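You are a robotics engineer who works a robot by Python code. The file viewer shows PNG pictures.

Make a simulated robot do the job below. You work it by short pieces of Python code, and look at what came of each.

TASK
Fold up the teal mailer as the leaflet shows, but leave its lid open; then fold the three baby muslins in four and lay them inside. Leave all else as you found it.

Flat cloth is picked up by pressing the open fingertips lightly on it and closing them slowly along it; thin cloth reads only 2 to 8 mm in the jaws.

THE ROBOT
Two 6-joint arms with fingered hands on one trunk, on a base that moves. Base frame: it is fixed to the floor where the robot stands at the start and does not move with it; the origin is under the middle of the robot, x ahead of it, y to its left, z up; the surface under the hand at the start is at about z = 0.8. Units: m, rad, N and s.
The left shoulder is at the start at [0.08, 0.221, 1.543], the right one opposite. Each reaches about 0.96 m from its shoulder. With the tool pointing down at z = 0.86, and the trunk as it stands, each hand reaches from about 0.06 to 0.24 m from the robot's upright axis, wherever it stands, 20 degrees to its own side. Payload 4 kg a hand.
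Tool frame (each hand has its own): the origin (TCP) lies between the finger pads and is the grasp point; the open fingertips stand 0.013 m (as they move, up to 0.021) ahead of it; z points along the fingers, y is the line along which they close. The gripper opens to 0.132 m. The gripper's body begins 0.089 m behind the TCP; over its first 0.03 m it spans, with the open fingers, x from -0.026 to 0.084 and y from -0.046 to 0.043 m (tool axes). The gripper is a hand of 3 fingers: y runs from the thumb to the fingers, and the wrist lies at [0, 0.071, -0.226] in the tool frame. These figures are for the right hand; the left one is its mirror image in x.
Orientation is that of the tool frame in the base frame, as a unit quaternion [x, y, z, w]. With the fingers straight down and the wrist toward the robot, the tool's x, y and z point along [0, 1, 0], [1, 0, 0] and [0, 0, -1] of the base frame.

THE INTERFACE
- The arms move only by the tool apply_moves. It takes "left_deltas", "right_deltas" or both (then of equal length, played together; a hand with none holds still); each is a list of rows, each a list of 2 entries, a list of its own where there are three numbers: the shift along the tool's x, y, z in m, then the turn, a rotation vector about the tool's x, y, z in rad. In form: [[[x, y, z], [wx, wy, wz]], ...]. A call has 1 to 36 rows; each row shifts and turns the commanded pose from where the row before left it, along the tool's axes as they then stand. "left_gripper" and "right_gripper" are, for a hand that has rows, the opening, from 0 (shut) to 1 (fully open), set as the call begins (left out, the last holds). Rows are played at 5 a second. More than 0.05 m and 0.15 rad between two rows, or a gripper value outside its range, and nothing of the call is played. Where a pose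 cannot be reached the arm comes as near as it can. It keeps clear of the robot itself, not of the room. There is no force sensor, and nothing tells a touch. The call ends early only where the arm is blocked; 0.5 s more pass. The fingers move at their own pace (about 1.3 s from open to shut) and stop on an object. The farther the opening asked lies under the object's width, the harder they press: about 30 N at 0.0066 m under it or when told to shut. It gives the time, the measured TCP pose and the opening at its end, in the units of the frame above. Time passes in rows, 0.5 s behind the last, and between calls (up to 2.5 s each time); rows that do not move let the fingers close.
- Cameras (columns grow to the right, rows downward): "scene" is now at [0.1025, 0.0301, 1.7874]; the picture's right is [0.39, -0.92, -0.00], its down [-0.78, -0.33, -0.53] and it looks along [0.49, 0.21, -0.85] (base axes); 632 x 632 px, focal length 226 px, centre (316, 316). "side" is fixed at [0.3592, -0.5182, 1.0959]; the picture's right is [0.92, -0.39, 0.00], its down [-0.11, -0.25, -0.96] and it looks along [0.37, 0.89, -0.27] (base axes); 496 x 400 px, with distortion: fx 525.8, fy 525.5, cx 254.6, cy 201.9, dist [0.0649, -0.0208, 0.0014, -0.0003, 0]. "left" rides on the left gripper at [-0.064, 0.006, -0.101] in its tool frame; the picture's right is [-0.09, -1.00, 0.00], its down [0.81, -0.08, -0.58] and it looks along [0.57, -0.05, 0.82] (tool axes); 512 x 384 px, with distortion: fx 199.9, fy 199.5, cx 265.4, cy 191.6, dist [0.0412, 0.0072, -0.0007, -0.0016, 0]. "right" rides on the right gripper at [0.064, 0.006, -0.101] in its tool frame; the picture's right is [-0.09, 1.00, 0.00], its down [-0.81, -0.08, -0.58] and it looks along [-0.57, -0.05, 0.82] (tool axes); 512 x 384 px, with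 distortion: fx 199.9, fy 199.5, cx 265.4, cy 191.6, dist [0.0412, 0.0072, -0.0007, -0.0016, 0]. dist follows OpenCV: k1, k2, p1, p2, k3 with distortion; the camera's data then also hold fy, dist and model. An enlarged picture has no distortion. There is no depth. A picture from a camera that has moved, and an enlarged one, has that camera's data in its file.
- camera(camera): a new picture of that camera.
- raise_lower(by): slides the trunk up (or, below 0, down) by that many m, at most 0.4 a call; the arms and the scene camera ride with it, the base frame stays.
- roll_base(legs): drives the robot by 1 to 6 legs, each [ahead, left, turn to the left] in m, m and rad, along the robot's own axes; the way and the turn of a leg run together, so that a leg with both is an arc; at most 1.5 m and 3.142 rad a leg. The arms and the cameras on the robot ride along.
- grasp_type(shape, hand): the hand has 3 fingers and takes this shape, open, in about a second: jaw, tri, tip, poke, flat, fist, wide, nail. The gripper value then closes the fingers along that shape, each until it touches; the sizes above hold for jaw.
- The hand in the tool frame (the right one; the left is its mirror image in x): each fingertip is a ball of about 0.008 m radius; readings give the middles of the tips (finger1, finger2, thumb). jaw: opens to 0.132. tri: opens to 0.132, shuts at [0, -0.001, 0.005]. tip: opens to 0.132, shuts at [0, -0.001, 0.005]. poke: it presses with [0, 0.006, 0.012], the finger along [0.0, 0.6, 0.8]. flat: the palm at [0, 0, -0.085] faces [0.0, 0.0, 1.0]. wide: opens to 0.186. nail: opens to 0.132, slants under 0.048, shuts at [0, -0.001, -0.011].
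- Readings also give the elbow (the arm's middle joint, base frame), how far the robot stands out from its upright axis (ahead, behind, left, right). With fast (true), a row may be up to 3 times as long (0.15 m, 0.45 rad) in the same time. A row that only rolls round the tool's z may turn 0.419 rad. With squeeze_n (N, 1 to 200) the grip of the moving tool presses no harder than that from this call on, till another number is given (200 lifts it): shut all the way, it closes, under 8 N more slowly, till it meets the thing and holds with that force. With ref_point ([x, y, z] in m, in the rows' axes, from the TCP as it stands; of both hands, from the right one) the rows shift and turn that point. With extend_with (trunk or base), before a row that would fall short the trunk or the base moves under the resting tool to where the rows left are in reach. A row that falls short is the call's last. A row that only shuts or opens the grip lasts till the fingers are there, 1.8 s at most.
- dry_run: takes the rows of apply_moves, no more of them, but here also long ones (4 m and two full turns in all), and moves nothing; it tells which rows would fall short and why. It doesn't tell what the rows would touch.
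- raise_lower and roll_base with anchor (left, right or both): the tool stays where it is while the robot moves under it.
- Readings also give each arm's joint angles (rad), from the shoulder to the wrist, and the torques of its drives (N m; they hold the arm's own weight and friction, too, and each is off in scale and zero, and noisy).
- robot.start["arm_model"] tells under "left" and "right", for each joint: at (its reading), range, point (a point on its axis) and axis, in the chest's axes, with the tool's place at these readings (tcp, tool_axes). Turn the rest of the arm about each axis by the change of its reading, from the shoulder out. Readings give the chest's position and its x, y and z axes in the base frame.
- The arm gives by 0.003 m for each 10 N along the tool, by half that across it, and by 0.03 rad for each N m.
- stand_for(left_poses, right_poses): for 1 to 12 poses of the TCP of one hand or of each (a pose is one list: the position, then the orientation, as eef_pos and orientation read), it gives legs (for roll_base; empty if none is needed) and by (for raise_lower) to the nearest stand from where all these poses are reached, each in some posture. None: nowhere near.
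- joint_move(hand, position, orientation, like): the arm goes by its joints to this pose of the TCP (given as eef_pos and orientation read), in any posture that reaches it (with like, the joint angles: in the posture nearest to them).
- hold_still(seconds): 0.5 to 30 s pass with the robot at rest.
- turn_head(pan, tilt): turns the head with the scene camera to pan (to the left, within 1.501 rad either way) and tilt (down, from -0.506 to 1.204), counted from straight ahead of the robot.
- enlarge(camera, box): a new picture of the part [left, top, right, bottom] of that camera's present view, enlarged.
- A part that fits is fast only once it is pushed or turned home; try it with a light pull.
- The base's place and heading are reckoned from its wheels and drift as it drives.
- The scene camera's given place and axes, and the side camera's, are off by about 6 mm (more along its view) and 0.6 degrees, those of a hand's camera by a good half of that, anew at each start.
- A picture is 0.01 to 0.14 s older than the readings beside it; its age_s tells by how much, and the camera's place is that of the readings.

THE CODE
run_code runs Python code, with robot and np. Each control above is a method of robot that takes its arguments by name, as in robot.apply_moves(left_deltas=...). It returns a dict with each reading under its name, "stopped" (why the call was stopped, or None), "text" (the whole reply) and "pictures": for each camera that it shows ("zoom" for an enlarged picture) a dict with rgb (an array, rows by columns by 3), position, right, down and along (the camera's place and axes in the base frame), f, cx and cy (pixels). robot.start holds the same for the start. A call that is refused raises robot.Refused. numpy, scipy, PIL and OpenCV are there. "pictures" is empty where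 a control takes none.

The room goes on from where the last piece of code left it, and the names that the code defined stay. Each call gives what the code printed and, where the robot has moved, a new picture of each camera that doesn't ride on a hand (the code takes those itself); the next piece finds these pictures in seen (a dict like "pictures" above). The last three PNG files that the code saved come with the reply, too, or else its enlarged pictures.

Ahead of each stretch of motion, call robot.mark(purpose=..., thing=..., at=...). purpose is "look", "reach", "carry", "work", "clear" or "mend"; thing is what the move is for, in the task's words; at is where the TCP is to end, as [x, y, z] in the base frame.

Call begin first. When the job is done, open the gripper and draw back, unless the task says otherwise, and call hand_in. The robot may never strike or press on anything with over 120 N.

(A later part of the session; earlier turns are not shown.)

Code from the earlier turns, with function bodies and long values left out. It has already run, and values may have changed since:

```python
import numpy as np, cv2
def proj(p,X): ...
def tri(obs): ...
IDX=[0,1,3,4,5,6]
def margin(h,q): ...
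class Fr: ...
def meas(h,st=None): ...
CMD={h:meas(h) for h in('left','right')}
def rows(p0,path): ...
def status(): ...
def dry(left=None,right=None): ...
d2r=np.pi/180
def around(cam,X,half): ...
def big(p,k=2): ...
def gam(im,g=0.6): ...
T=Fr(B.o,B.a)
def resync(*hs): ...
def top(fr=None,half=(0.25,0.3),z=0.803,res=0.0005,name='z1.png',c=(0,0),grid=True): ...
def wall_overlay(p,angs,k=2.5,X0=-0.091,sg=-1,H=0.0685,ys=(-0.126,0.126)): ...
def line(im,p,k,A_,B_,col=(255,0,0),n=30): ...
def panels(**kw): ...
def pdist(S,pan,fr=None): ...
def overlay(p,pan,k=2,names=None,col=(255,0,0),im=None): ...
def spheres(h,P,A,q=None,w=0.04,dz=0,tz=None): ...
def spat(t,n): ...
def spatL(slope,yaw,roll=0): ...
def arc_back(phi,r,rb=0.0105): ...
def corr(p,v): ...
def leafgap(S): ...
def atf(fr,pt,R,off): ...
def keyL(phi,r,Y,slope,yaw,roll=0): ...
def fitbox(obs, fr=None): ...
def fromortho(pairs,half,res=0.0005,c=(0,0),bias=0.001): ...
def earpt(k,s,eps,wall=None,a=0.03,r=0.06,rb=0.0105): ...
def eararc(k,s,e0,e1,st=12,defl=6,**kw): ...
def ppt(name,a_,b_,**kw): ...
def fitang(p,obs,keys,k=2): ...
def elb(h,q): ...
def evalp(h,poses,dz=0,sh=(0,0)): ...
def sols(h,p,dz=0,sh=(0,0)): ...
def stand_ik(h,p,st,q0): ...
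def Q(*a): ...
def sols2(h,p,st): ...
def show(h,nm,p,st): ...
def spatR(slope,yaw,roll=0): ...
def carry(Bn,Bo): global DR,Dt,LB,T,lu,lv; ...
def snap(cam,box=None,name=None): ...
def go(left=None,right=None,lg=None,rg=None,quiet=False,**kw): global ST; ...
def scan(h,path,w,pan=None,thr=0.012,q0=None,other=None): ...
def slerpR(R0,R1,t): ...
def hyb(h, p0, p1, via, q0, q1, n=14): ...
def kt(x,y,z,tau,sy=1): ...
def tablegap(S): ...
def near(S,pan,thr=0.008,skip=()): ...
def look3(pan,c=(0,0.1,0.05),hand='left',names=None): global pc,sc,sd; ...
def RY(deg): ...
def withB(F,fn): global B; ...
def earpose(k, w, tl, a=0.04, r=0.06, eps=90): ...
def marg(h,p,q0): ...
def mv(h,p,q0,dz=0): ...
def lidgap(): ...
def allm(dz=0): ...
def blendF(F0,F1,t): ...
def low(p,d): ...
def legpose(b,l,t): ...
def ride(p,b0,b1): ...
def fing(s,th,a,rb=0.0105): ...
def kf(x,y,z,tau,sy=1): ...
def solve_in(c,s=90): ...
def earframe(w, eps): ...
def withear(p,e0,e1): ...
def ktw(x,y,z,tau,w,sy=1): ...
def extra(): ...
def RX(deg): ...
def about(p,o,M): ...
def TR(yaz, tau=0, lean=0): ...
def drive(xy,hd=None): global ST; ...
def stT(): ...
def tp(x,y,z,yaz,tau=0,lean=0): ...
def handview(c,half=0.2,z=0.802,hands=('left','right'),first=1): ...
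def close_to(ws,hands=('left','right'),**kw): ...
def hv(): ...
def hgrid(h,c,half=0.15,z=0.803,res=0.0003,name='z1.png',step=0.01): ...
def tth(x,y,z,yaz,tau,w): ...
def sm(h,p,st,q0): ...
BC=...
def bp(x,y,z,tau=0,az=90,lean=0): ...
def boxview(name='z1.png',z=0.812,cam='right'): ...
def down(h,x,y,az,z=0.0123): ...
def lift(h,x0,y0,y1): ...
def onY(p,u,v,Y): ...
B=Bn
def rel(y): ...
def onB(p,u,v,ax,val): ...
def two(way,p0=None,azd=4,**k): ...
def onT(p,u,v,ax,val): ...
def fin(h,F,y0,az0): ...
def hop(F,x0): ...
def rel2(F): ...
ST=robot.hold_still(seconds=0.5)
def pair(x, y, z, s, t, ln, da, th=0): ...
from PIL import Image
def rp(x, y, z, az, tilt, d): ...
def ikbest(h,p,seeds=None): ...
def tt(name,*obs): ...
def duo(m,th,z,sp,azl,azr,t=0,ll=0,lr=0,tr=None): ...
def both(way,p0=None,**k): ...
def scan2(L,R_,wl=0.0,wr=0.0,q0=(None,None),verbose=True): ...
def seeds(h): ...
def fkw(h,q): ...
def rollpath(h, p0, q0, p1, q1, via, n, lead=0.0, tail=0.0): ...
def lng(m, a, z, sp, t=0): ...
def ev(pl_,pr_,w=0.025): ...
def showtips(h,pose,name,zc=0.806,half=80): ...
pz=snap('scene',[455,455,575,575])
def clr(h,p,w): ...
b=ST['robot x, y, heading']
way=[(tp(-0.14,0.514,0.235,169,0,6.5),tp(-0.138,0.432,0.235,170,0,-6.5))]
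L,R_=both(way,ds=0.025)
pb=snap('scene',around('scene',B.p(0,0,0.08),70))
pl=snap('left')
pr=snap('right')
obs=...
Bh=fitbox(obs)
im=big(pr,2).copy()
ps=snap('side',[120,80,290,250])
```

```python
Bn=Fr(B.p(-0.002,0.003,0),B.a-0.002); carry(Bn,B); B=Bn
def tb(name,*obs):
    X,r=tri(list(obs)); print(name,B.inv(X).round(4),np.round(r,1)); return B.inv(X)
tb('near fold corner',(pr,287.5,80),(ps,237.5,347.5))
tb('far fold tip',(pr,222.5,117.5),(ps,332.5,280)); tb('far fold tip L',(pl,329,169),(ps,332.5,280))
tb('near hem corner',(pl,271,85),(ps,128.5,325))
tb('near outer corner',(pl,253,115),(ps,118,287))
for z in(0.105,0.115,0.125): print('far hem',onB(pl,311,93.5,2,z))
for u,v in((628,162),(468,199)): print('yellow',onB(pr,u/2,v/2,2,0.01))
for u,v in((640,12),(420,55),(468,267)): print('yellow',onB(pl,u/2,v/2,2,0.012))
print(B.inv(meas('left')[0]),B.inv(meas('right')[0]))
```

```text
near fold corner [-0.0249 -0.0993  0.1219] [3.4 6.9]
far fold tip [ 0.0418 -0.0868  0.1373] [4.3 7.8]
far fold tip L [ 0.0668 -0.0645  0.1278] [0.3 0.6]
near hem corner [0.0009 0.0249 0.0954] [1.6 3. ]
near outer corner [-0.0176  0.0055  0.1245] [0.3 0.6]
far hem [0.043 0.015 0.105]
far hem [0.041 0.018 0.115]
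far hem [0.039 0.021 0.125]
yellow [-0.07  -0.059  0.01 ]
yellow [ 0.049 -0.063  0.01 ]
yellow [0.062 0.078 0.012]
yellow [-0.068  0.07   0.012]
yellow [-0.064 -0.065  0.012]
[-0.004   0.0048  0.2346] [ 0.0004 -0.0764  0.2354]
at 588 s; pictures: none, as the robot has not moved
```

```python
def bpair(x,y,z,t,dx=0.004,s=0.0815,azl=171,azr=173,ln=6.5):
    return bp(x-dx/2,y+s/2,z,t,azl,ln),bp(x+dx/2,y-s/2,z,t,azr,-ln)
yc=-0.034
way=[bpair(0.012,yc,0.19,-12),bpair(0.05,yc,0.162,-24),bpair(0.052,yc,0.146,-24),bpair(0.04,yc,0.122,-24),bpair(0.012,yc,0.10,-20,0.002),bpair(-0.018,yc,0.082,-14,0),bpair(-0.038,yc,0.069,-10,0)]
L,R_=both(way,ds=0.018,da=0.08,blend=0.008); ql,qr=scan2(L,R_,0,0)
cl=[min(clr('left',a,0)[0],clr('right',b,0)[0]) for a,b in zip(L,R_)]; print(np.round(cl,3))
txt=robot.dry_run(left_deltas=rows(CMD['left'],L),right_deltas=rows(CMD['right'],R_))['text']; print(txt[:60])
if txt.startswith('every row') and min(cl)>0.008:
    robot.mark(purpose='carry',thing='blue muslin',at=way[-1][1][0].tolist())
    go(L,R_,quiet=True); status(); hv()
    ps=snap('side',[60,170,260,331]); Image.fromarray(big({'rgb':gam(ps['rgb'],0.8)},2)).save('z3.png')
```

```text
left rows 14 err 0.0000 margin 0.36 jump 0.13 q end [-0.79 -0.04  1.63 -0.5  -0.84 -2.31]
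0 [-0.     0.005  0.225]    other 0.014
1 [0.005 0.006 0.209]    other 0.015
2 [0.01  0.007 0.192]    other 0.016
3 [0.023 0.007 0.18 ]    other 0.016
4 [0.037 0.007 0.17 ]    other 0.016
5 [0.049 0.007 0.157]    other 0.016
6 [0.048 0.007 0.139]    other 0.016
7 [0.04  0.007 0.124]    other 0.016
8 [0.027 0.007 0.112]    other 0.016
9 [0.014 0.007 0.101]    other 0.016
10 [-0.     0.007  0.091]    other 0.015
11 [-0.015  0.007  0.082]    other 0.015
12 [-0.03   0.007  0.073]    other 0.015
13 [-0.037  0.007  0.068]    other 0.015
right rows 14 err 0.0000 margin 0.17 jump 0.15 q end [-0.19 -0.34  1.91 -0.26 -0.72 -2.66]
 mL [0.36, 0.39, 0.44, 0.48, 0.54, 0.61, 0.66, 0.71, 0.73, 0.73, 0.72, 0.7, 0.69, 0.69]
 mR [0.17, 0.18, 0.21, 0.24, 0.28, 0.33, 0.37, 0.4, 0.41, 0.41, 0.39, 0.37, 0.35, 0.34]
 span [0.081, 0.081, 0.082, 0.082, 0.082, 0.082, 0.082, 0.082, 0.082, 0.082, 0.082, 0.082, 0.082, 0.082]
[0.058 0.055 0.051 0.041 0.03  0.02  0.02  0.027 0.036 0.03  0.026 0.024 0.022 0.015]
every row is in reach
left fingertips at the last pose, as n
left tcp [-0.0379  0.0088  0.0694] off mm [-0.9  2.   1.4] rot [-0.002 -0.003  0.002] w 0.0006
   tips [[-0.0418, 0.0215, 0.0634], [-0.0421, -0.0033, 0.0649], [-0.0269, 0.0071, 0.0687]] tool [[-0.0124, 0.0068, 0.0035], [0.0121, 0.0031, 0.0054], [-0.0003, -0.0108, 0.0026]]
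   q [-0.799, -0.042, 0.0, 1.642, -0.52, -0.853, -2.297] tq [0.32, 8.75, -0.03, 6.93, -0.73, -0.13, -0.49]
right tcp [-0.0375 -0.0721  0.0691] off mm [-0.5  2.6  1.1] rot [ 0.002 -0.     0.003] w 0.0003
   tips [[-0.0435, -0.0828, 0.0639], [-0.0392, -0.0588, 0.0637], [-0.0269, -0.073, 0.0686]] tool [[0.0117, 0.0055, 0.003], [-0.0124, 0.0042, 0.0062], [-0.0001, -0.0104, 0.0024]]
   q [-0.176, -0.353, 0.0, 1.92, -0.246, -0.712, -2.674] tq [0.89, 3.5, -1.56, 6.66, -0.85, 0.45, -0.4]
t 591.3 stopped None chest [0.0233, 0.0122, 1.4821] [0.0185, 0.0125, 0.35]
at 591 s; pictures: scene, side, z1.png, z2.png, z3.png
```

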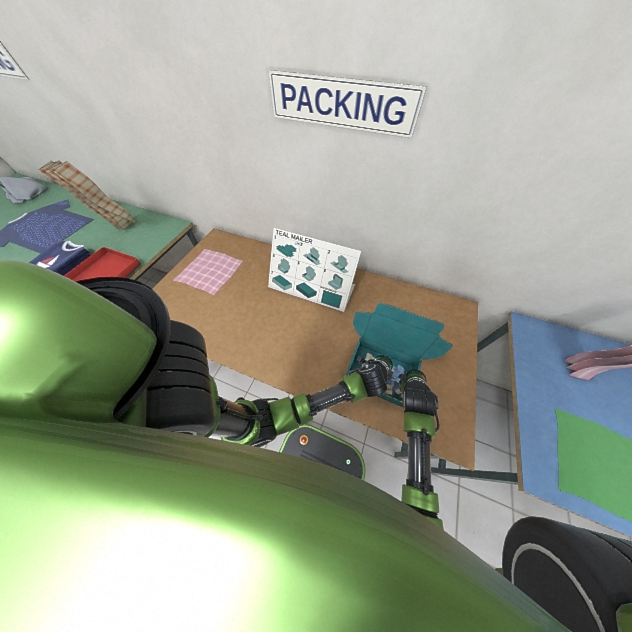

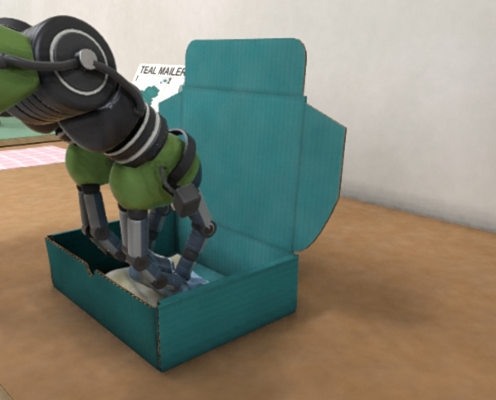

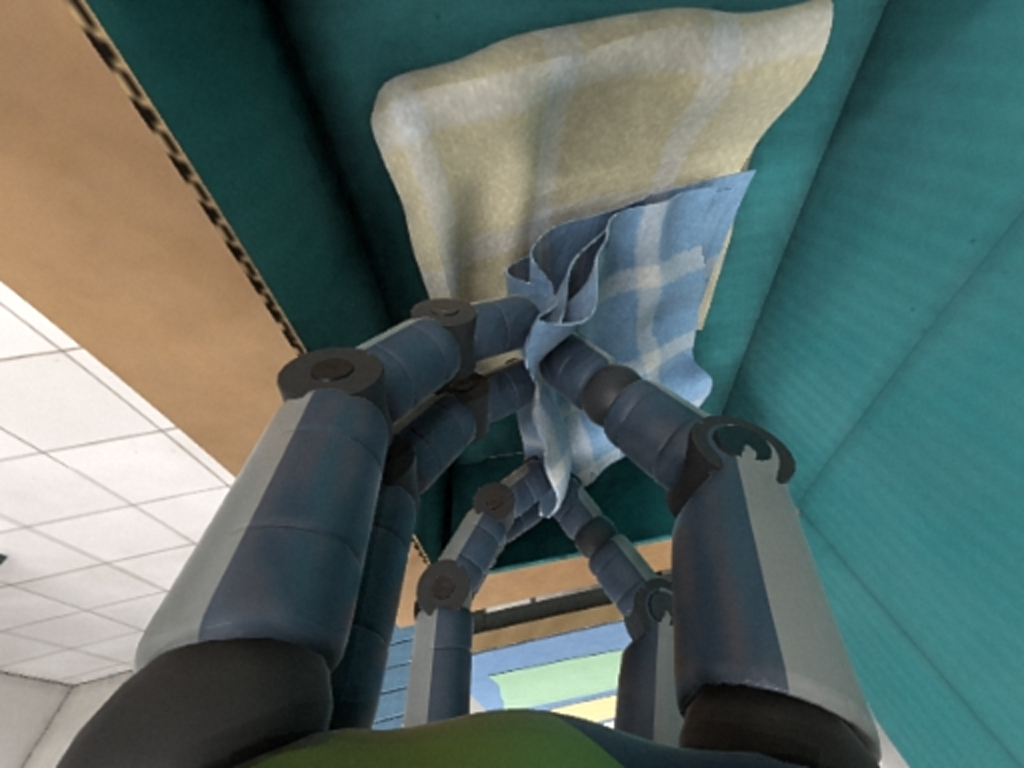

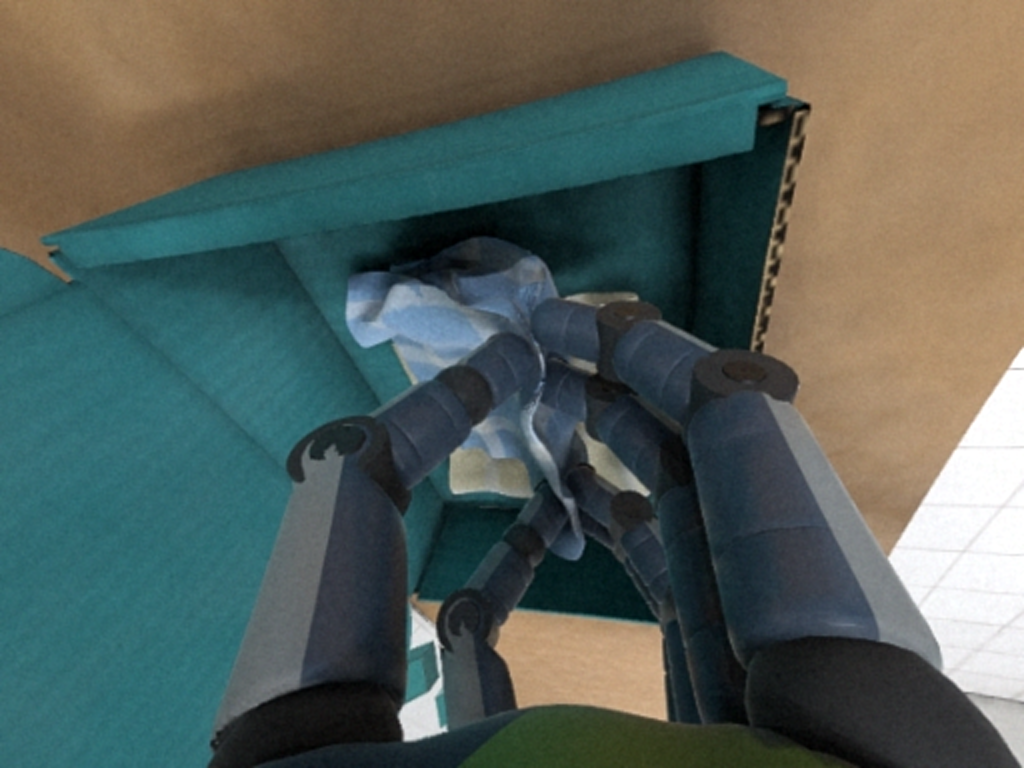

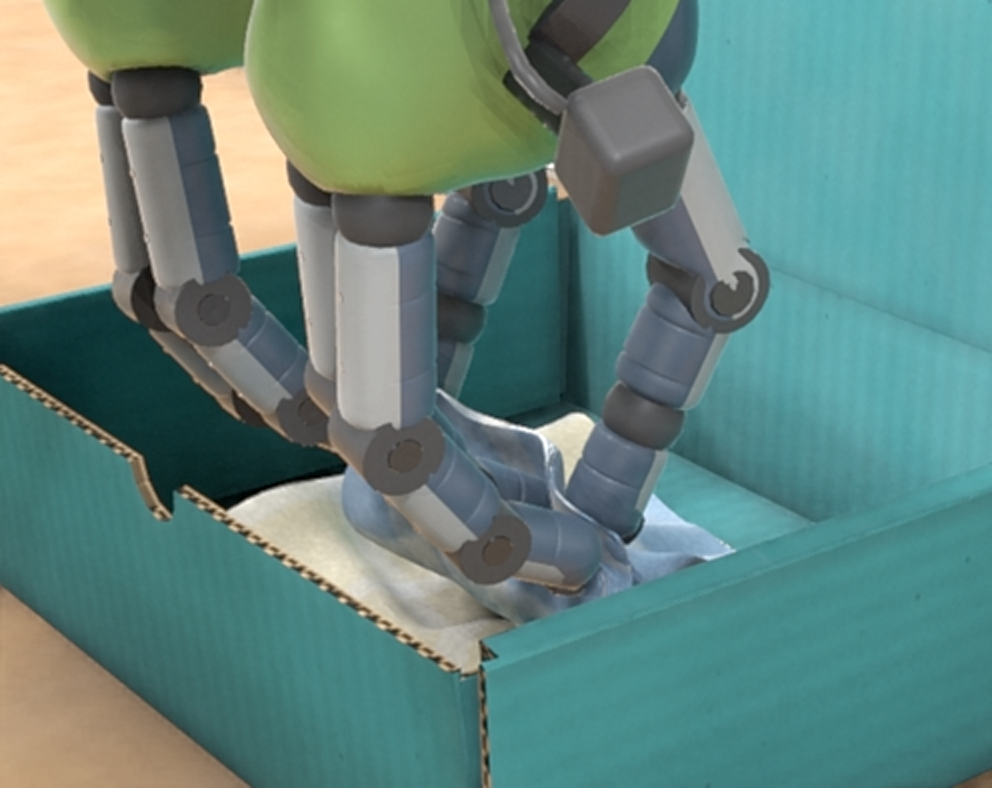

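```python
pr=snap('right',[150,95,340,238]); Image.fromarray(big({'rgb':gam(pr['rgb'],0.7)},2)).save('z1.png')
pl=snap('left',[220,70,410,213]); Image.fromarray(big({'rgb':gam(pl['rgb'],0.7)},2)).save('z2.png')
pb=snap('scene',around('scene',B.p(0.0,-0.03,0.03),32)); Image.fromarray(big({'rgb':gam(pb['rgb'],0.7)},1.5)).save('z3.png')
```

```text
at 591 s; pictures: z1.png, z2.png, z3.png
```

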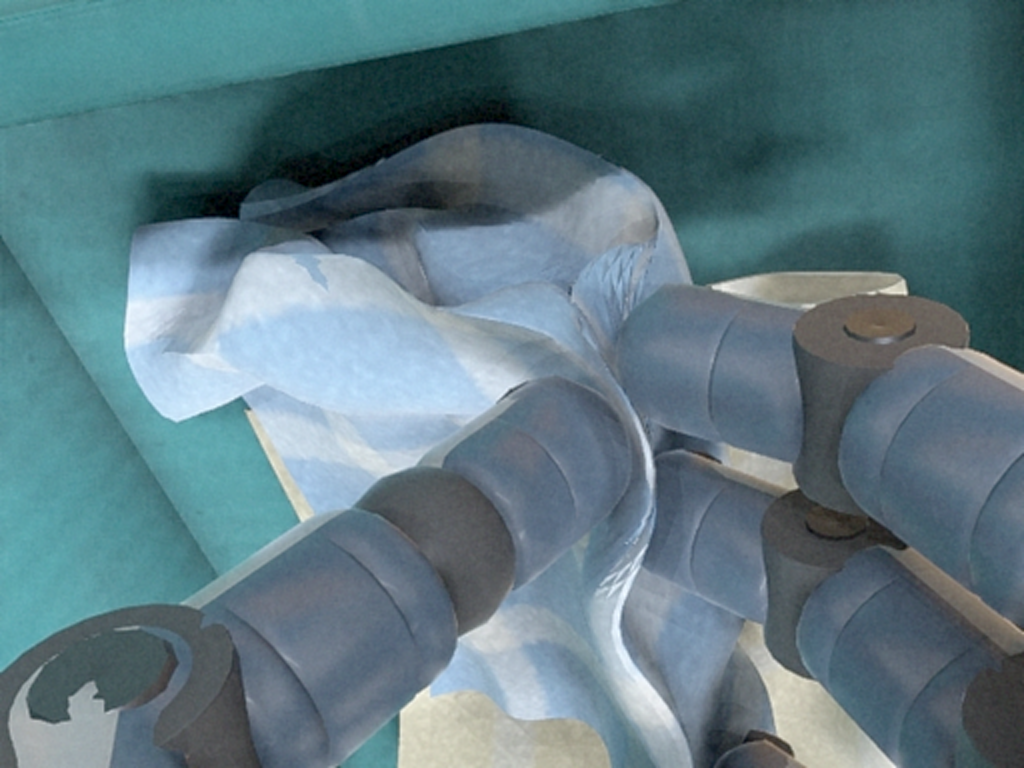

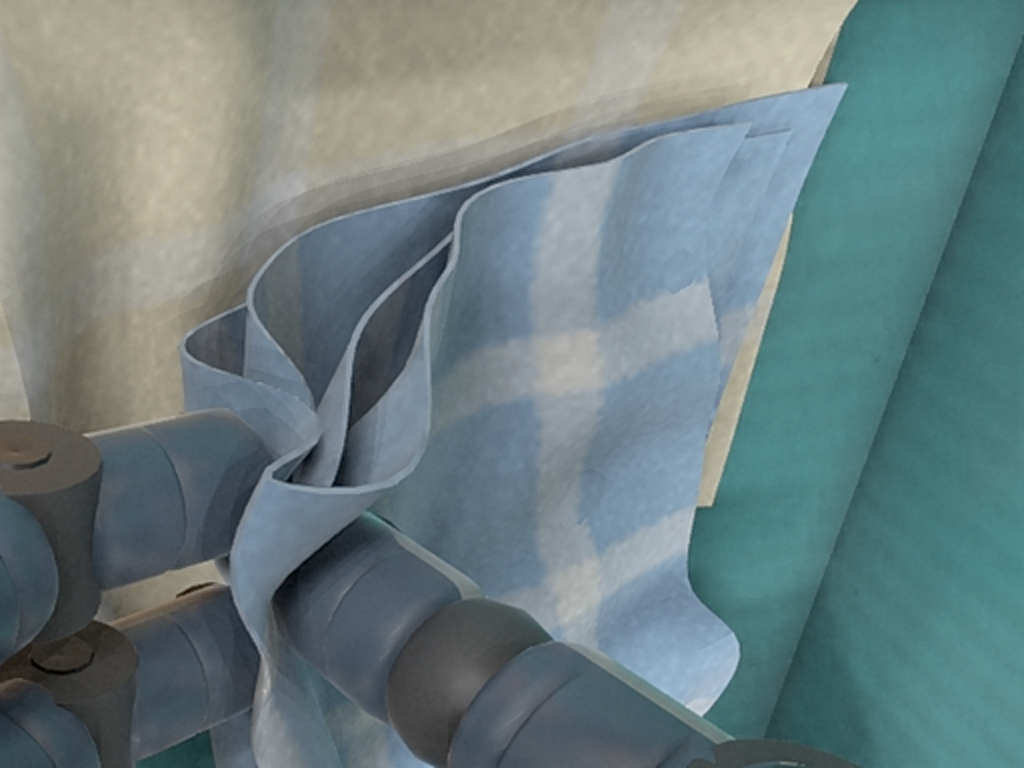

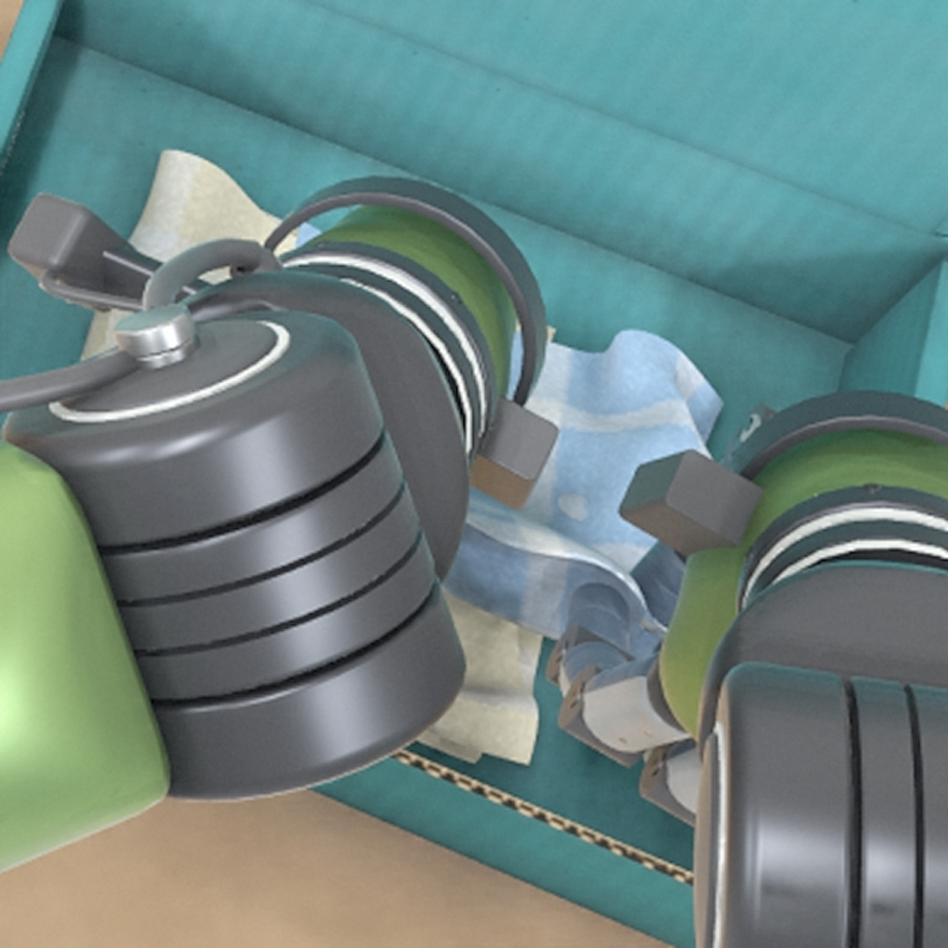

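```python
for t in(-10,-15,-20):
    for z in(0.08,0.085,0.09):
        print(t,z,[(x,[round(min(clr(h,p,w)[0] for h,p in zip(('left','right'),bpair(x,yc,z,t,0))),3) for w in(0.0,0.032)]) for x in(-0.045,-0.05,-0.055,-0.06)])
```

```text
-10 0.08 [(-0.045, [0.019, 0.01]), (-0.05, [0.016, 0.006]), (-0.055, [0.013, 0.003]), (-0.06, [0.01, -0.001])]
-10 0.085 [(-0.045, [0.023, 0.013]), (-0.05, [0.02, 0.01]), (-0.055, [0.017, 0.006]), (-0.06, [0.014, 0.003])]
-10 0.09 [(-0.045, [0.025, 0.017]), (-0.05, [0.024, 0.013]), (-0.055, [0.021, 0.01]), (-0.06, [0.018, 0.006])]
-15 0.08 [(-0.045, [0.016, 0.007]), (-0.05, [0.013, 0.004]), (-0.055, [0.011, 0.001]), (-0.06, [0.008, -0.002])]
-15 0.085 [(-0.045, [0.02, 0.011]), (-0.05, [0.017, 0.008]), (-0.055, [0.015, 0.005]), (-0.06, [0.012, 0.001])]
-15 0.09 [(-0.045, [0.024, 0.015]), (-0.05, [0.022, 0.012]), (-0.055, [0.019, 0.008]), (-0.06, [0.016, 0.005])]
-20 0.08 [(-0.045, [0.013, 0.004]), (-0.05, [0.011, 0.001]), (-0.055, [0.008, -0.002]), (-0.06, [0.006, -0.003])]
-20 0.085 [(-0.045, [0.017, 0.008]), (-0.05, [0.015, 0.005]), (-0.055, [0.012, 0.003]), (-0.06, [0.01, -0.0])]
-20 0.09 [(-0.045, [0.022, 0.012]), (-0.05, [0.019, 0.009]), (-0.055, [0.017, 0.007]), (-0.06, [0.014, 0.003])]
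at 591 s; pictures: none, as the robot has not moved
```

```python
e=bpair(-0.05,yc,0.083,-12,0)
L,R_=both([e],ds=0.012)
robot.mark(purpose='carry',thing='blue muslin',at=e[1][0].tolist())
go(L,R_,quiet=True)
way=[bpair(-0.05,yc,0.105,-10,0,0.084),bpair(-0.045,yc,0.17,-2,0,0.1,ln=5)]
L,R_=both(way,ds=0.025,blend=0.01); L=[CMD['left']]*3+L; R_=[CMD['right']]*3+R_
cl=[min(clr('left',a,0.032)[0],clr('right',b,0.032)[0]) for a,b in zip(L,R_)]; print(np.round(cl,3))
txt=robot.dry_run(left_deltas=rows(CMD['left'],L),right_deltas=rows(CMD['right'],R_))['text']; print(txt[:60])
if txt.startswith('every row') and min(cl)>0.005:
    robot.mark(purpose='clear',thing='blue muslin',at=way[-1][1][0].tolist())
    go(L,R_,lg=0.032/0.132,rg=0.032/0.132,quiet=True); status(); hv()
    pb=snap('scene',around('scene',B.p(0.0,-0.01,0.03),36)); Image.fromarray(big({'rgb':gam(pb['rgb'],0.7)},1.5)).save('z3.png')
```

```text
[0.008 0.008 0.008 0.016 0.033 0.053 0.074 0.085]
every row is in reach
left fingertips at the last pose, as n
left tcp [-0.0456  0.0182  0.1704] off mm [-1.6  2.2  1.4] rot [-0.005 -0.     0.002] w 0.0316
   tips [[-0.0672, 0.0331, 0.1635], [-0.0706, 0.01, 0.1656], [-0.0208, 0.0139, 0.1672]] tool [[-0.0119, 0.0238, 0.005], [0.0115, 0.0236, 0.005], [0.0, -0.0251, 0.0041]]
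   q [-0.763, 0.024, 0.0, 1.906, -0.332, -1.264, -2.536] tq [-0.32, 11.23, 0.11, 7.53, -0.32, 0.43, -0.23]
right tcp [-0.0449 -0.0816  0.1703] off mm [-0.9  2.4  1.3] rot [ 0.004 -0.002 -0.001] w 0.0319
   tips [[-0.0698, -0.0901, 0.1632], [-0.0671, -0.0666, 0.165], [-0.0204, -0.0837, 0.1673]] tool [[0.0121, 0.0239, 0.0051], [-0.0117, 0.024, 0.0055], [-0.0005, -0.0245, 0.004]]
   q [-0.134, -0.274, 0.0, 2.197, -0.129, -1.192, -2.826] tq [-0.55, 5.12, -1.49, 7.05, -0.14, 0.54, -0.11]
t 595.3 stopped None chest [0.0237, 0.0123, 1.4821] [0.0185, 0.0125, 0.35]
at 595 s; pictures: scene, side, z1.png, z2.png, z3.png
```

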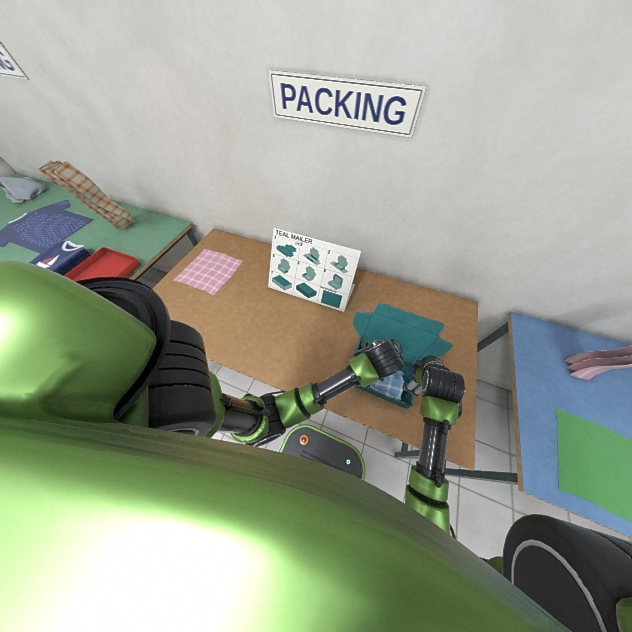

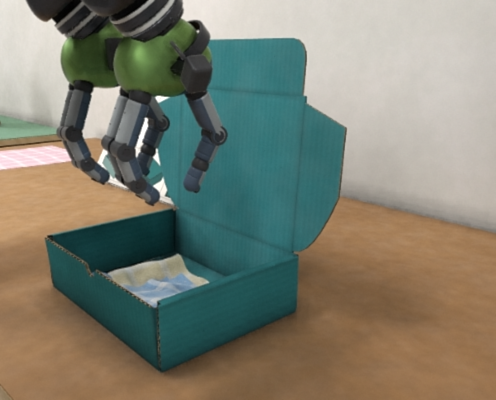

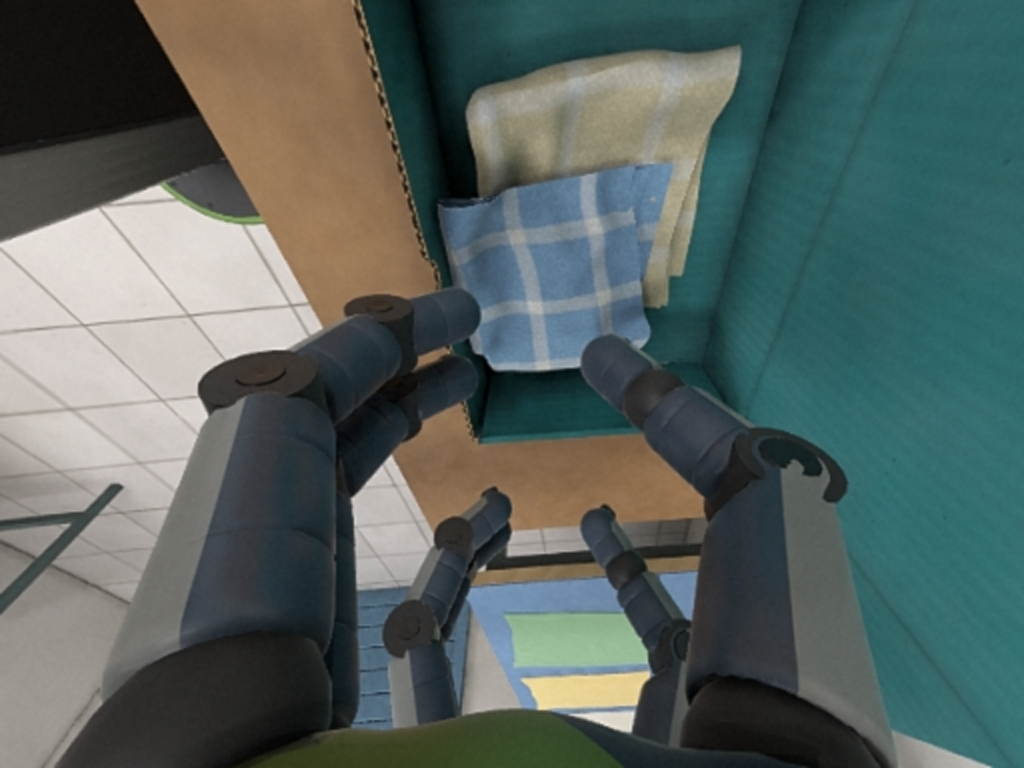

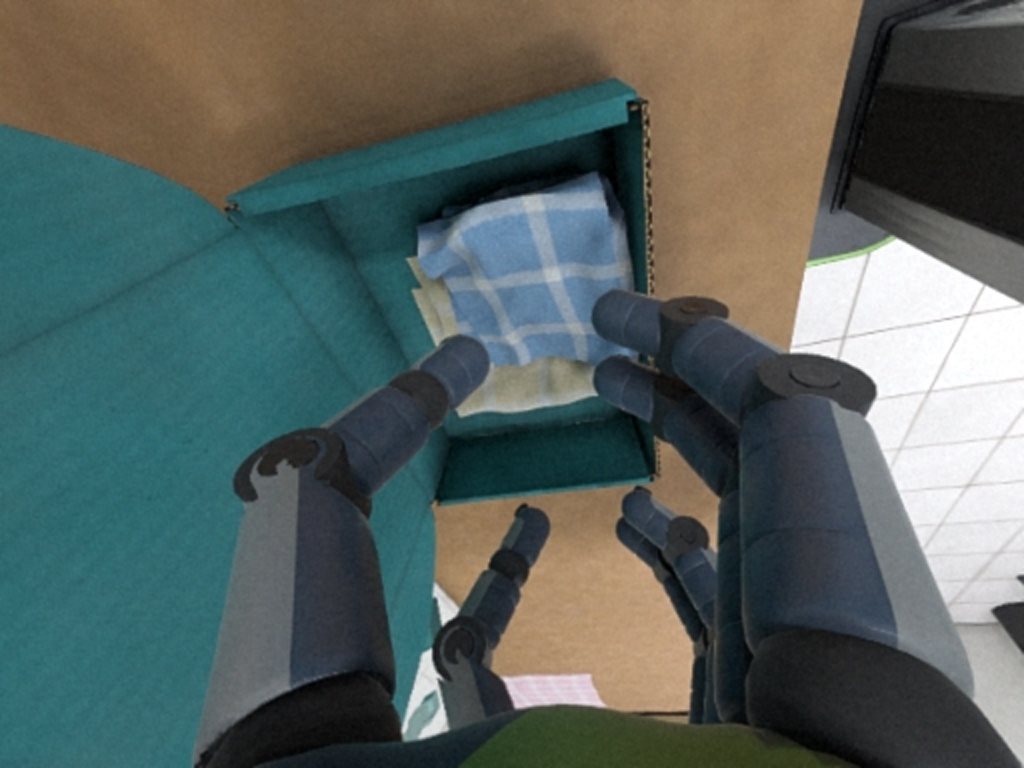

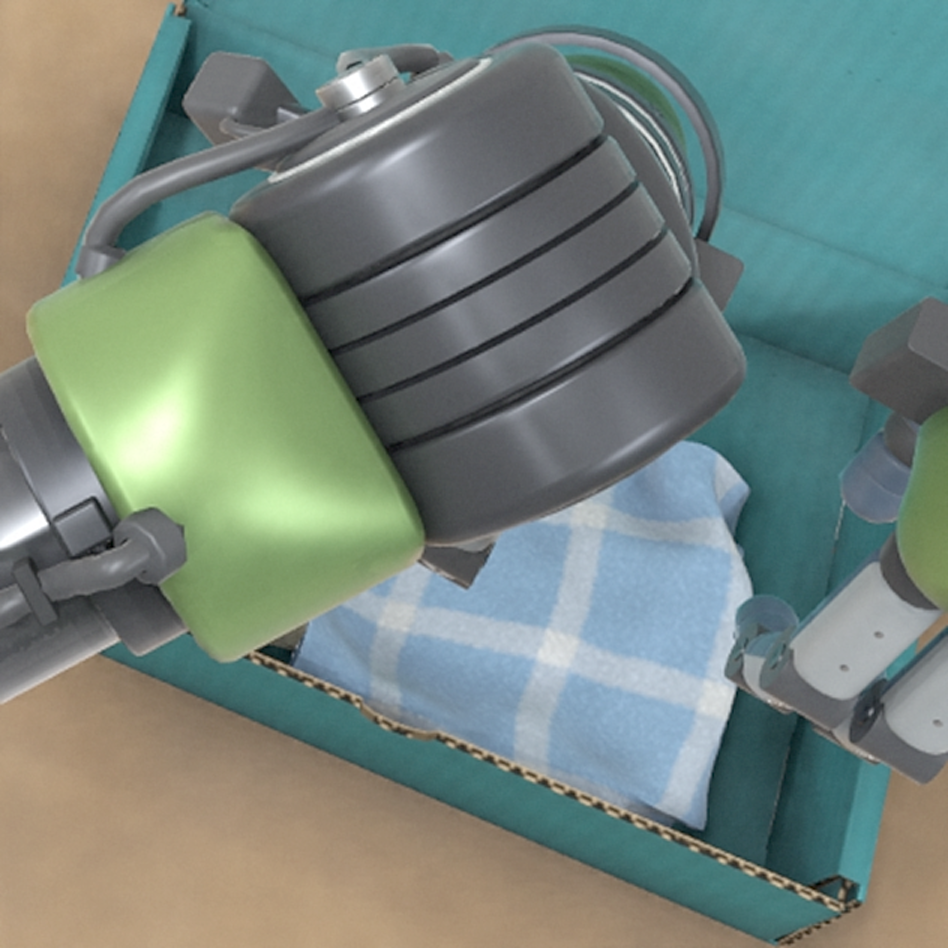

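```python
pl=snap('left',[195,10,395,200]); pr=snap('right',[180,70,340,220])
Image.fromarray(big({'rgb':gam(pl['rgb'],0.8)},2)).save('z1.png'); Image.fromarray(big({'rgb':gam(pr['rgb'],0.8)},2)).save('z2.png')
pl0=snap('left'); pr0=snap('right')
tb('cross A',(pl0,258.5,118),(pr0,285.5,164)); tb('cross B',(pl0,267.5,154),(pr0,276.5,137.5)); tb('cross C',(pl0,302,149),(pr0,241.5,142)); tb('fold corner R',(pl0,245,185),(pr0,298,86))
for nm,u,v,z in(('hem-fold',439,200,0.025),('top corner',633,166,0.022),('long corner',672,164,0.016),('far fold',650,333,0.02),('yel',740,45,0.01),('yel',468,100,0.015),('yel',683,275,0.008),('yel',667,305,0.008)): print(nm,onB(pl0,u/2,v/2,2,z))
boxview('z3.png',0.82,'left');
```

```text
cross A [-0.0508  0.0027  0.0233] [0.3 0.3]
cross B [-0.0443 -0.0427  0.0306] [1.5 1.6]
cross C [ 0.0023 -0.0423  0.024 ] [1.6 1.6]
fold corner R [-0.0788 -0.0939  0.0291] [0.1 0.2]
hem-fold [-0.092  0.026  0.025]
top corner [0.016 0.035 0.022]
long corner [0.039 0.033 0.016]
far fold [ 0.041 -0.076  0.02 ]
yel [0.064 0.079 0.01 ]
yel [-0.069  0.068  0.015]
yel [ 0.061 -0.038  0.008]
yel [ 0.054 -0.061  0.008]
at 595 s; pictures: z1.png, z2.png, z3.png
```

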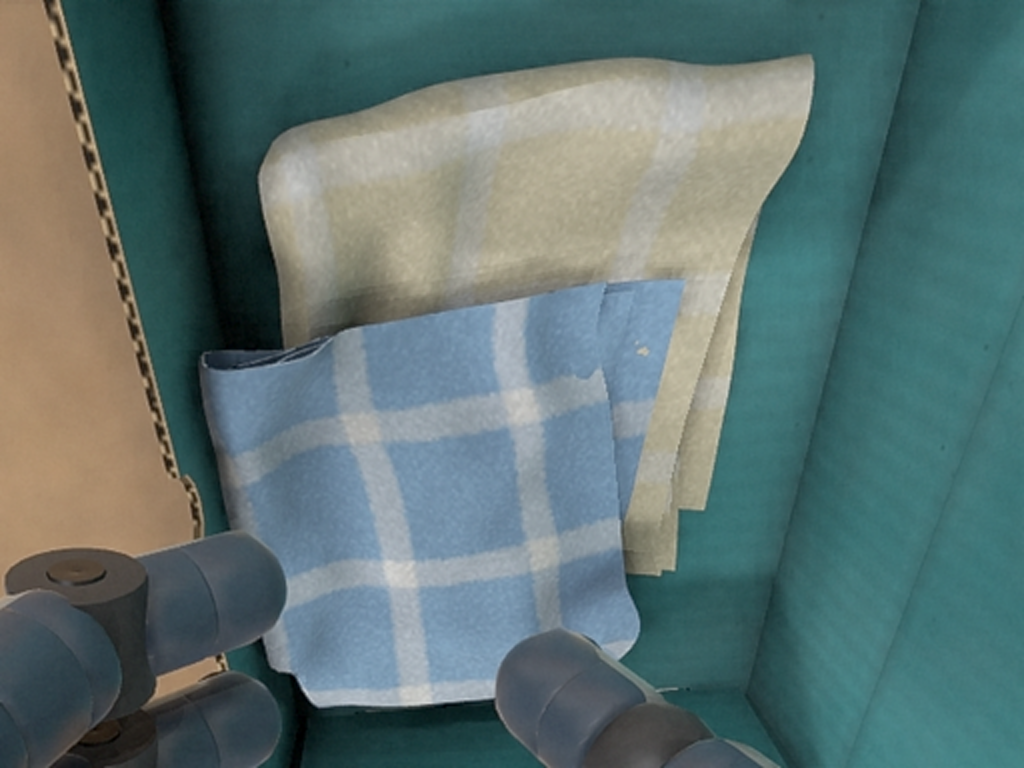

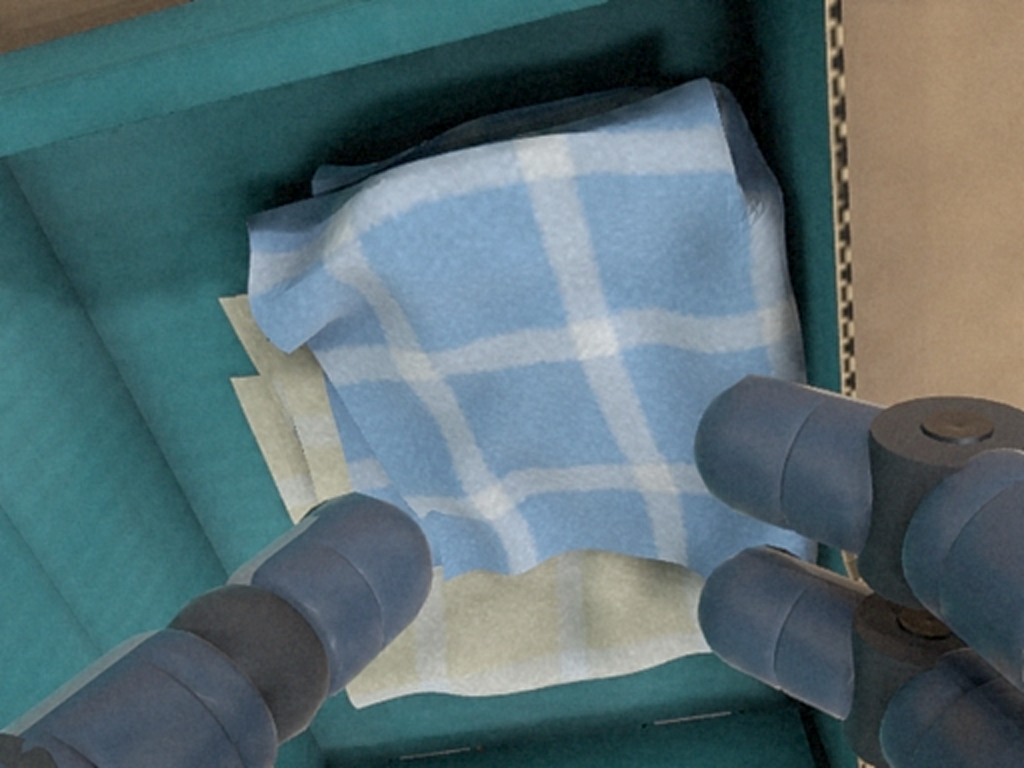

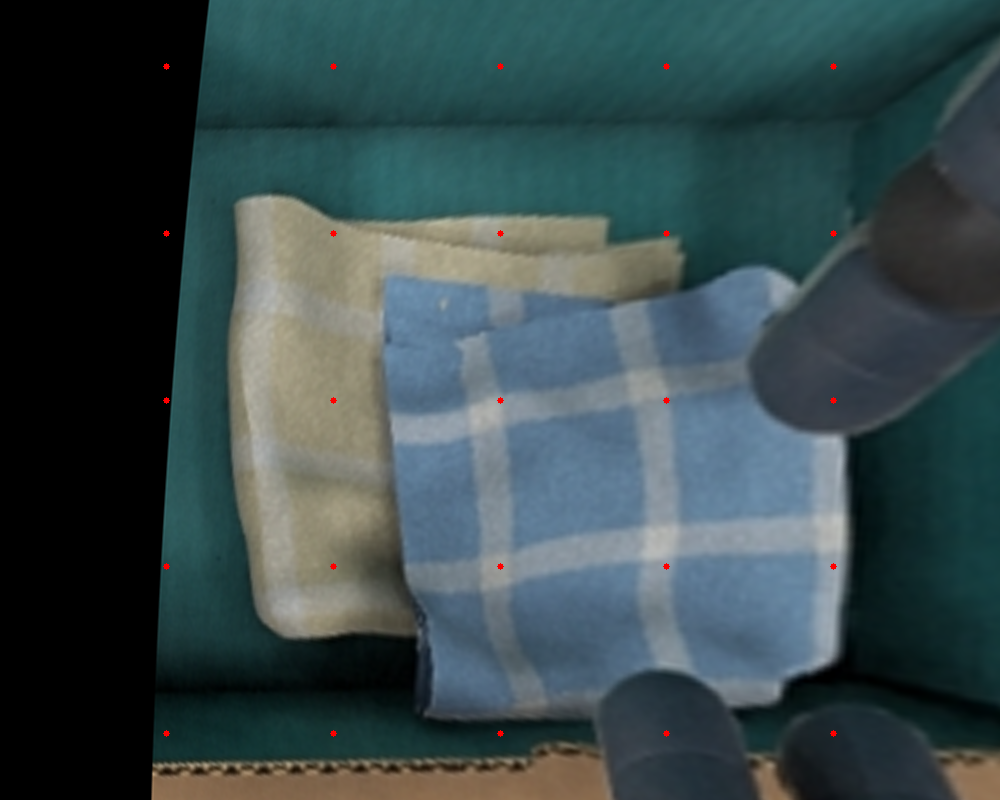

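```python
a=snap('left',[0,0,200,150]); b=snap('right',[352,0,512,150])
Image.fromarray(big({'rgb':gam(a['rgb'],0.5)},1.5)).save('z1.png'); Image.fromarray(big({'rgb':gam(b['rgb'],0.5)},1.5)).save('z2.png')
s=snap('scene',[120,200,280,360]); Image.fromarray(s['rgb']).save('z3.png')
print(T.inv(a['position']),T.inv(b['position']),a['rgb'].shape,b['rgb'].shape)
print(robot.start['text'][:1500])
```

```text
[-0.1735  0.0902  0.2648] [-0.1998 -0.1539  0.2648] (384, 512, 3) (384, 512, 3)
t: 0.0
left_eef_pos: [0.5368, 0.4188, 0.8979]
left_orientation: [0.708, 0.706, 0.0, 0.0]
left_grip_width: 0.1318
left_shape: jaw
left_fingertips: [[-0.0121, 0.0747, 0.0047], [0.012, 0.0745, 0.0062], [0.0007, -0.0749, 0.004]]
left_joint angles: [0.36, 0.588, 0.0, 0.716, -0.248, -1.957, -0.375]
left_joint torques: [-0.74, 19.25, 0.2, 5.69, -0.26, -0.52, -0.16]
left_elbow: [0.305, 0.305, 1.252]
right_eef_pos: [0.5483, -0.0971, 0.8984]
right_orientation: [0.707, 0.707, 0.0, 0.0]
right_grip_width: 0.1318
right_shape: jaw
right_fingertips: [[0.0119, 0.0745, 0.0048], [-0.0121, 0.0744, 0.0049], [0.0006, -0.0746, 0.0037]]
right_joint angles: [-0.225, 0.539, 0.0, 0.801, 0.161, -2.019, 0.244]
right_joint torques: [-0.36, 18.9, -1.59, 5.85, 0.0, -0.53, -0.12]
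right_elbow: [0.299, -0.171, 1.241]
trunk travel left (down, up): [-0.796, 0.044]
robot x, y, heading: [0.0022, 0.0014, -0.005]
stands out: [0.68, 0.29, 0.47, 0.3]
chest position: [0.0049, 0.0014, 1.543]
chest axes: [[1.0, 0.0, -0.0032], [0.0, 1.0, -0.0009], [0.0032, 0.0009, 1.0]]
head pan, tilt: [0.403, 1.004]
at 595 s; pictures: z1.png, z2.png, z3.png
```

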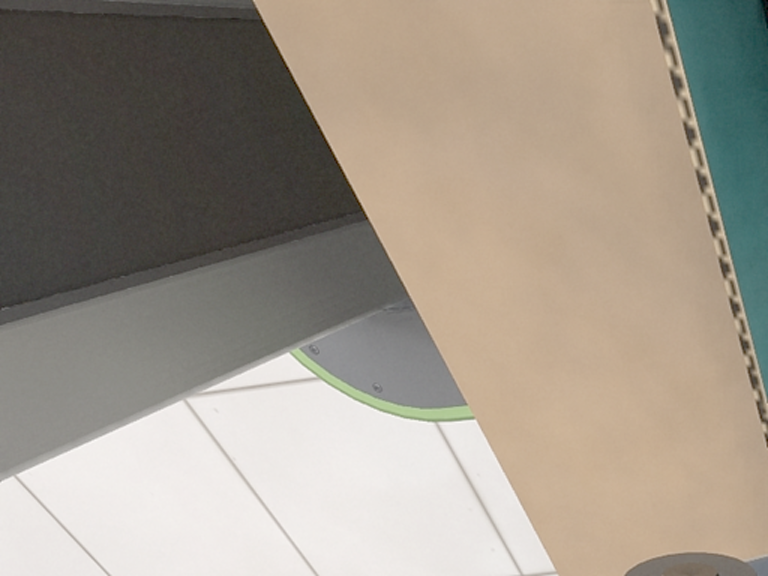

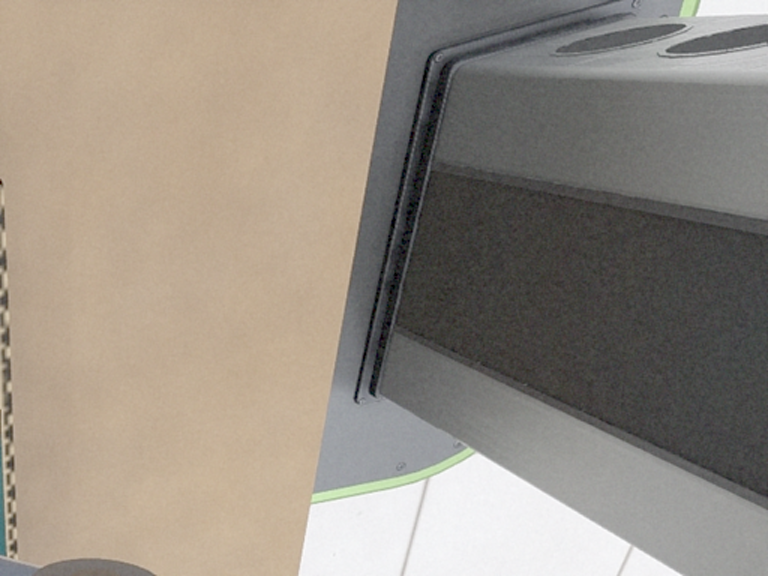

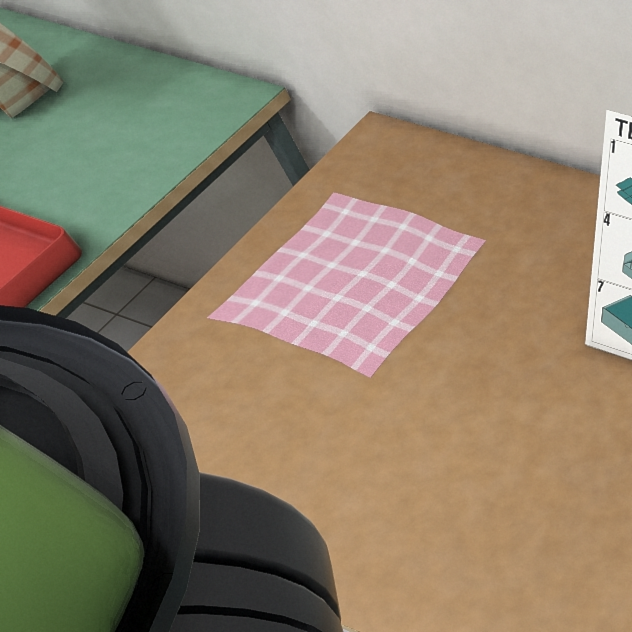

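```python
for z in(-0.6,-0.55,-0.5,-0.45): print(z,onT(b,450/1.5,65/1.5,2,z),onT(b,378/1.5,395/1.5,2,z))
for u,v in((334,193),(486,241),(371,377),(208,318)): print(onT(s,u,v,2,0.003))
b_=ST['robot x, y, heading']; bT=T.inv(np.r_[b_[:2],0.8]); print(bT)
sL=np.array([-0.1,0.5,0,0.8,0.6,-1.2,1.6]); sR=np.array([-0.5,0.3,0,1.1,0.6,-1.2,1.9])
for bx,by in((-0.47,0.84),(-0.48,0.82),(-0.49,0.84),(-0.46,0.8),(-0.5,0.9),(-0.5,0.96)):
    st=(bx-bT[0],by-bT[1],0.008,0)
    print((bx,by),'farL',sm('left',tp(0.19,1.02,0.012,90,1.4),st,sL),'nearR',sm('right',tp(-0.03,1.02,0.012,270,1.4),st,sR),'| farR',sm('right',tp(0.19,1.02,0.012,270,1.4),st,sR),'nearL',sm('left',tp(-0.03,1.02,0.012,90,1.4),st,sL))
```

```text
-0.6 [-0.711 -0.017 -0.6  ] [-0.715  0.252 -0.6  ]
-0.55 [-0.682 -0.025 -0.55 ] [-0.685  0.229 -0.55 ]
-0.5 [-0.652 -0.033 -0.5  ] [-0.655  0.205 -0.5  ]
-0.45 [-0.623 -0.04  -0.45 ] [-0.625  0.182 -0.45 ]
[0.21  1.148 0.003]
[0.212 0.881 0.003]
[-0.057  0.883  0.003]
[-0.06   1.149  0.003]
[-0.6114  0.096   0.    ]
(-0.47, 0.84) farL 0.40!(q4 0.43) nearR 0.92(q4 1.01) | farR 0.40!(q4 0.43) nearL 0.46(q4 1.51)
(-0.48, 0.82) farL 0.00!(q4 0.03) nearR 0.85(q4 0.89) | farR 0.40!(q4 0.43) nearL 0.43(q4 1.48)
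(-0.49, 0.84) farL 0.00!(q4 0.03) nearR 0.89(q4 0.93) | farR 0.40!(q4 0.43) nearL 0.47(q4 1.45)
(-0.46, 0.8) farL 0.00!(q4 0.03) nearR 0.85(q4 0.89) | farR 0.40!(q4 0.43) nearL 0.39(q4 1.53)
(-0.5, 0.9) farL 0.00!(q4 0.03) nearR 0.95(q4 1.09) | farR 0.40!(q4 0.43) nearL 0.57(q4 1.42)
(-0.5, 0.96) farL 0.00!(q4 0.03) nearR 0.86(q4 1.23) | farR 0.40!(q4 0.43) nearL 0.66(q4 1.39)
at 595 s; pictures: none, as the robot has not moved
```

```python
print(onT(b,400/1.5,492/1.5,2,-0.53))
def lngL(m,a,z,sp,t=0):
    # left hand far, right hand near, line toward azimuth a; t>0: wrists lead toward a-90
    u=np.array([np.cos(a*d2r),np.sin(a*d2r)])*sp/2
    return tp(m[0]+u[0],m[1]+u[1],z,a+90,t),tp(m[0]-u[0],m[1]-u[1],z,a+270,-t)
sL=np.array([0.0,0.4,0,1.0,-0.7,-1.2,1.5]); sR=np.array([-0.5,0.3,0,1.1,0.6,-1.2,1.9])
for bx,by in((-0.43,0.82),(-0.45,0.82)):
    st=(bx-bT[0],by-bT[1],0.008,0); print(bx,by)
    for m,z,t in(((0.077,1.015),0.012,0),((0.06,0.96),0.16,0),((0.04,0.9),0.16,0),((0.04,0.83),0.085,14),((0.04,0.755),0.024,21)):
        a_,b_=lngL(m,0,z,0.22,t); ra=min((stand_ik('left',a_,st,np.array([0.0,0.4,0,1.0,s,-1.2,1.6])) for s in(-0.7,0,0.7)),key=lambda r:r[1]); rb=min((stand_ik('right',b_,st,np.array([-0.4,0.2,0,1.3,s,-1.2,1.9])) for s in(-0.7,0,0.7)),key=lambda r:r[1])
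        print(m,z,'L',ra[0][IDX].round(2),'%.3f %.2f'%(ra[1],margin('left',ra[0])),'R',rb[0][IDX].round(2),'%.3f %.2f'%(rb[1],margin('right',rb[0])))
```

```text
[-0.716  0.328 -0.53 ]
-0.43 0.82
(0.077, 1.015) 0.012 L [ 0.08  0.56  0.68  0.71 -1.37  1.29] 0.000 0.64 R [-0.83  0.28  1.12  0.57 -0.93  2.17] 0.000 0.84
(0.06, 0.96) 0.16 L [-0.02  0.39  1.38  0.71 -1.72  1.72] 0.000 0.29 R [-0.77  0.12  1.77  0.49 -1.38  2.38] 0.000 0.62
(0.04, 0.9) 0.16 L [-0.14  0.35  1.45  0.7  -1.66  1.82] 0.000 0.35 R [-0.69 -0.03  1.93  0.52 -1.44  2.32] 0.000 0.57
(0.04, 0.83) 0.085 L [-0.38  0.45  1.11  0.43 -1.4   1.9 ] 0.000 0.60 R [-0.37 -0.22  1.83  0.9  -1.3   1.84] 0.000 0.71
(0.04, 0.755) 0.024 L [-0.54  0.85  0.19  0.37 -0.9   1.9 ] 0.000 0.16 R [-0.04 -0.23  1.62  1.08 -1.45  1.43] 0.000 0.56
-0.45 0.82
(0.077, 1.015) 0.012 L [ 0.08  0.69  0.43  0.73 -1.28  1.21] 0.000 0.39 R [-0.8   0.32  1.05  0.59 -0.93  2.12] 0.000 0.88
(0.06, 0.96) 0.16 L [-0.02  0.45  1.29  0.71 -1.7   1.7 ] 0.000 0.31 R [-0.74  0.16  1.72  0.5  -1.39  2.34] 0.000 0.62
(0.04, 0.9) 0.16 L [-0.13  0.41  1.36  0.69 -1.64  1.8 ] 0.000 0.36 R [-0.66  0.02  1.89  0.54 -1.45  2.29] 0.000 0.56
(0.04, 0.83) 0.085 L [-0.36  0.51  1.01  0.43 -1.37  1.87] 0.000 0.63 R [-0.35 -0.17  1.79  0.9  -1.32  1.83] 0.000 0.69
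(0.04, 0.755) 0.024 L [-0.52  0.67  0.59  0.3  -1.11  1.98] 0.015 0.56 R [-0.03 -0.18  1.57  1.08 -1.45  1.43] 0.000 0.56
at 595 s; pictures: none, as the robot has not moved
```

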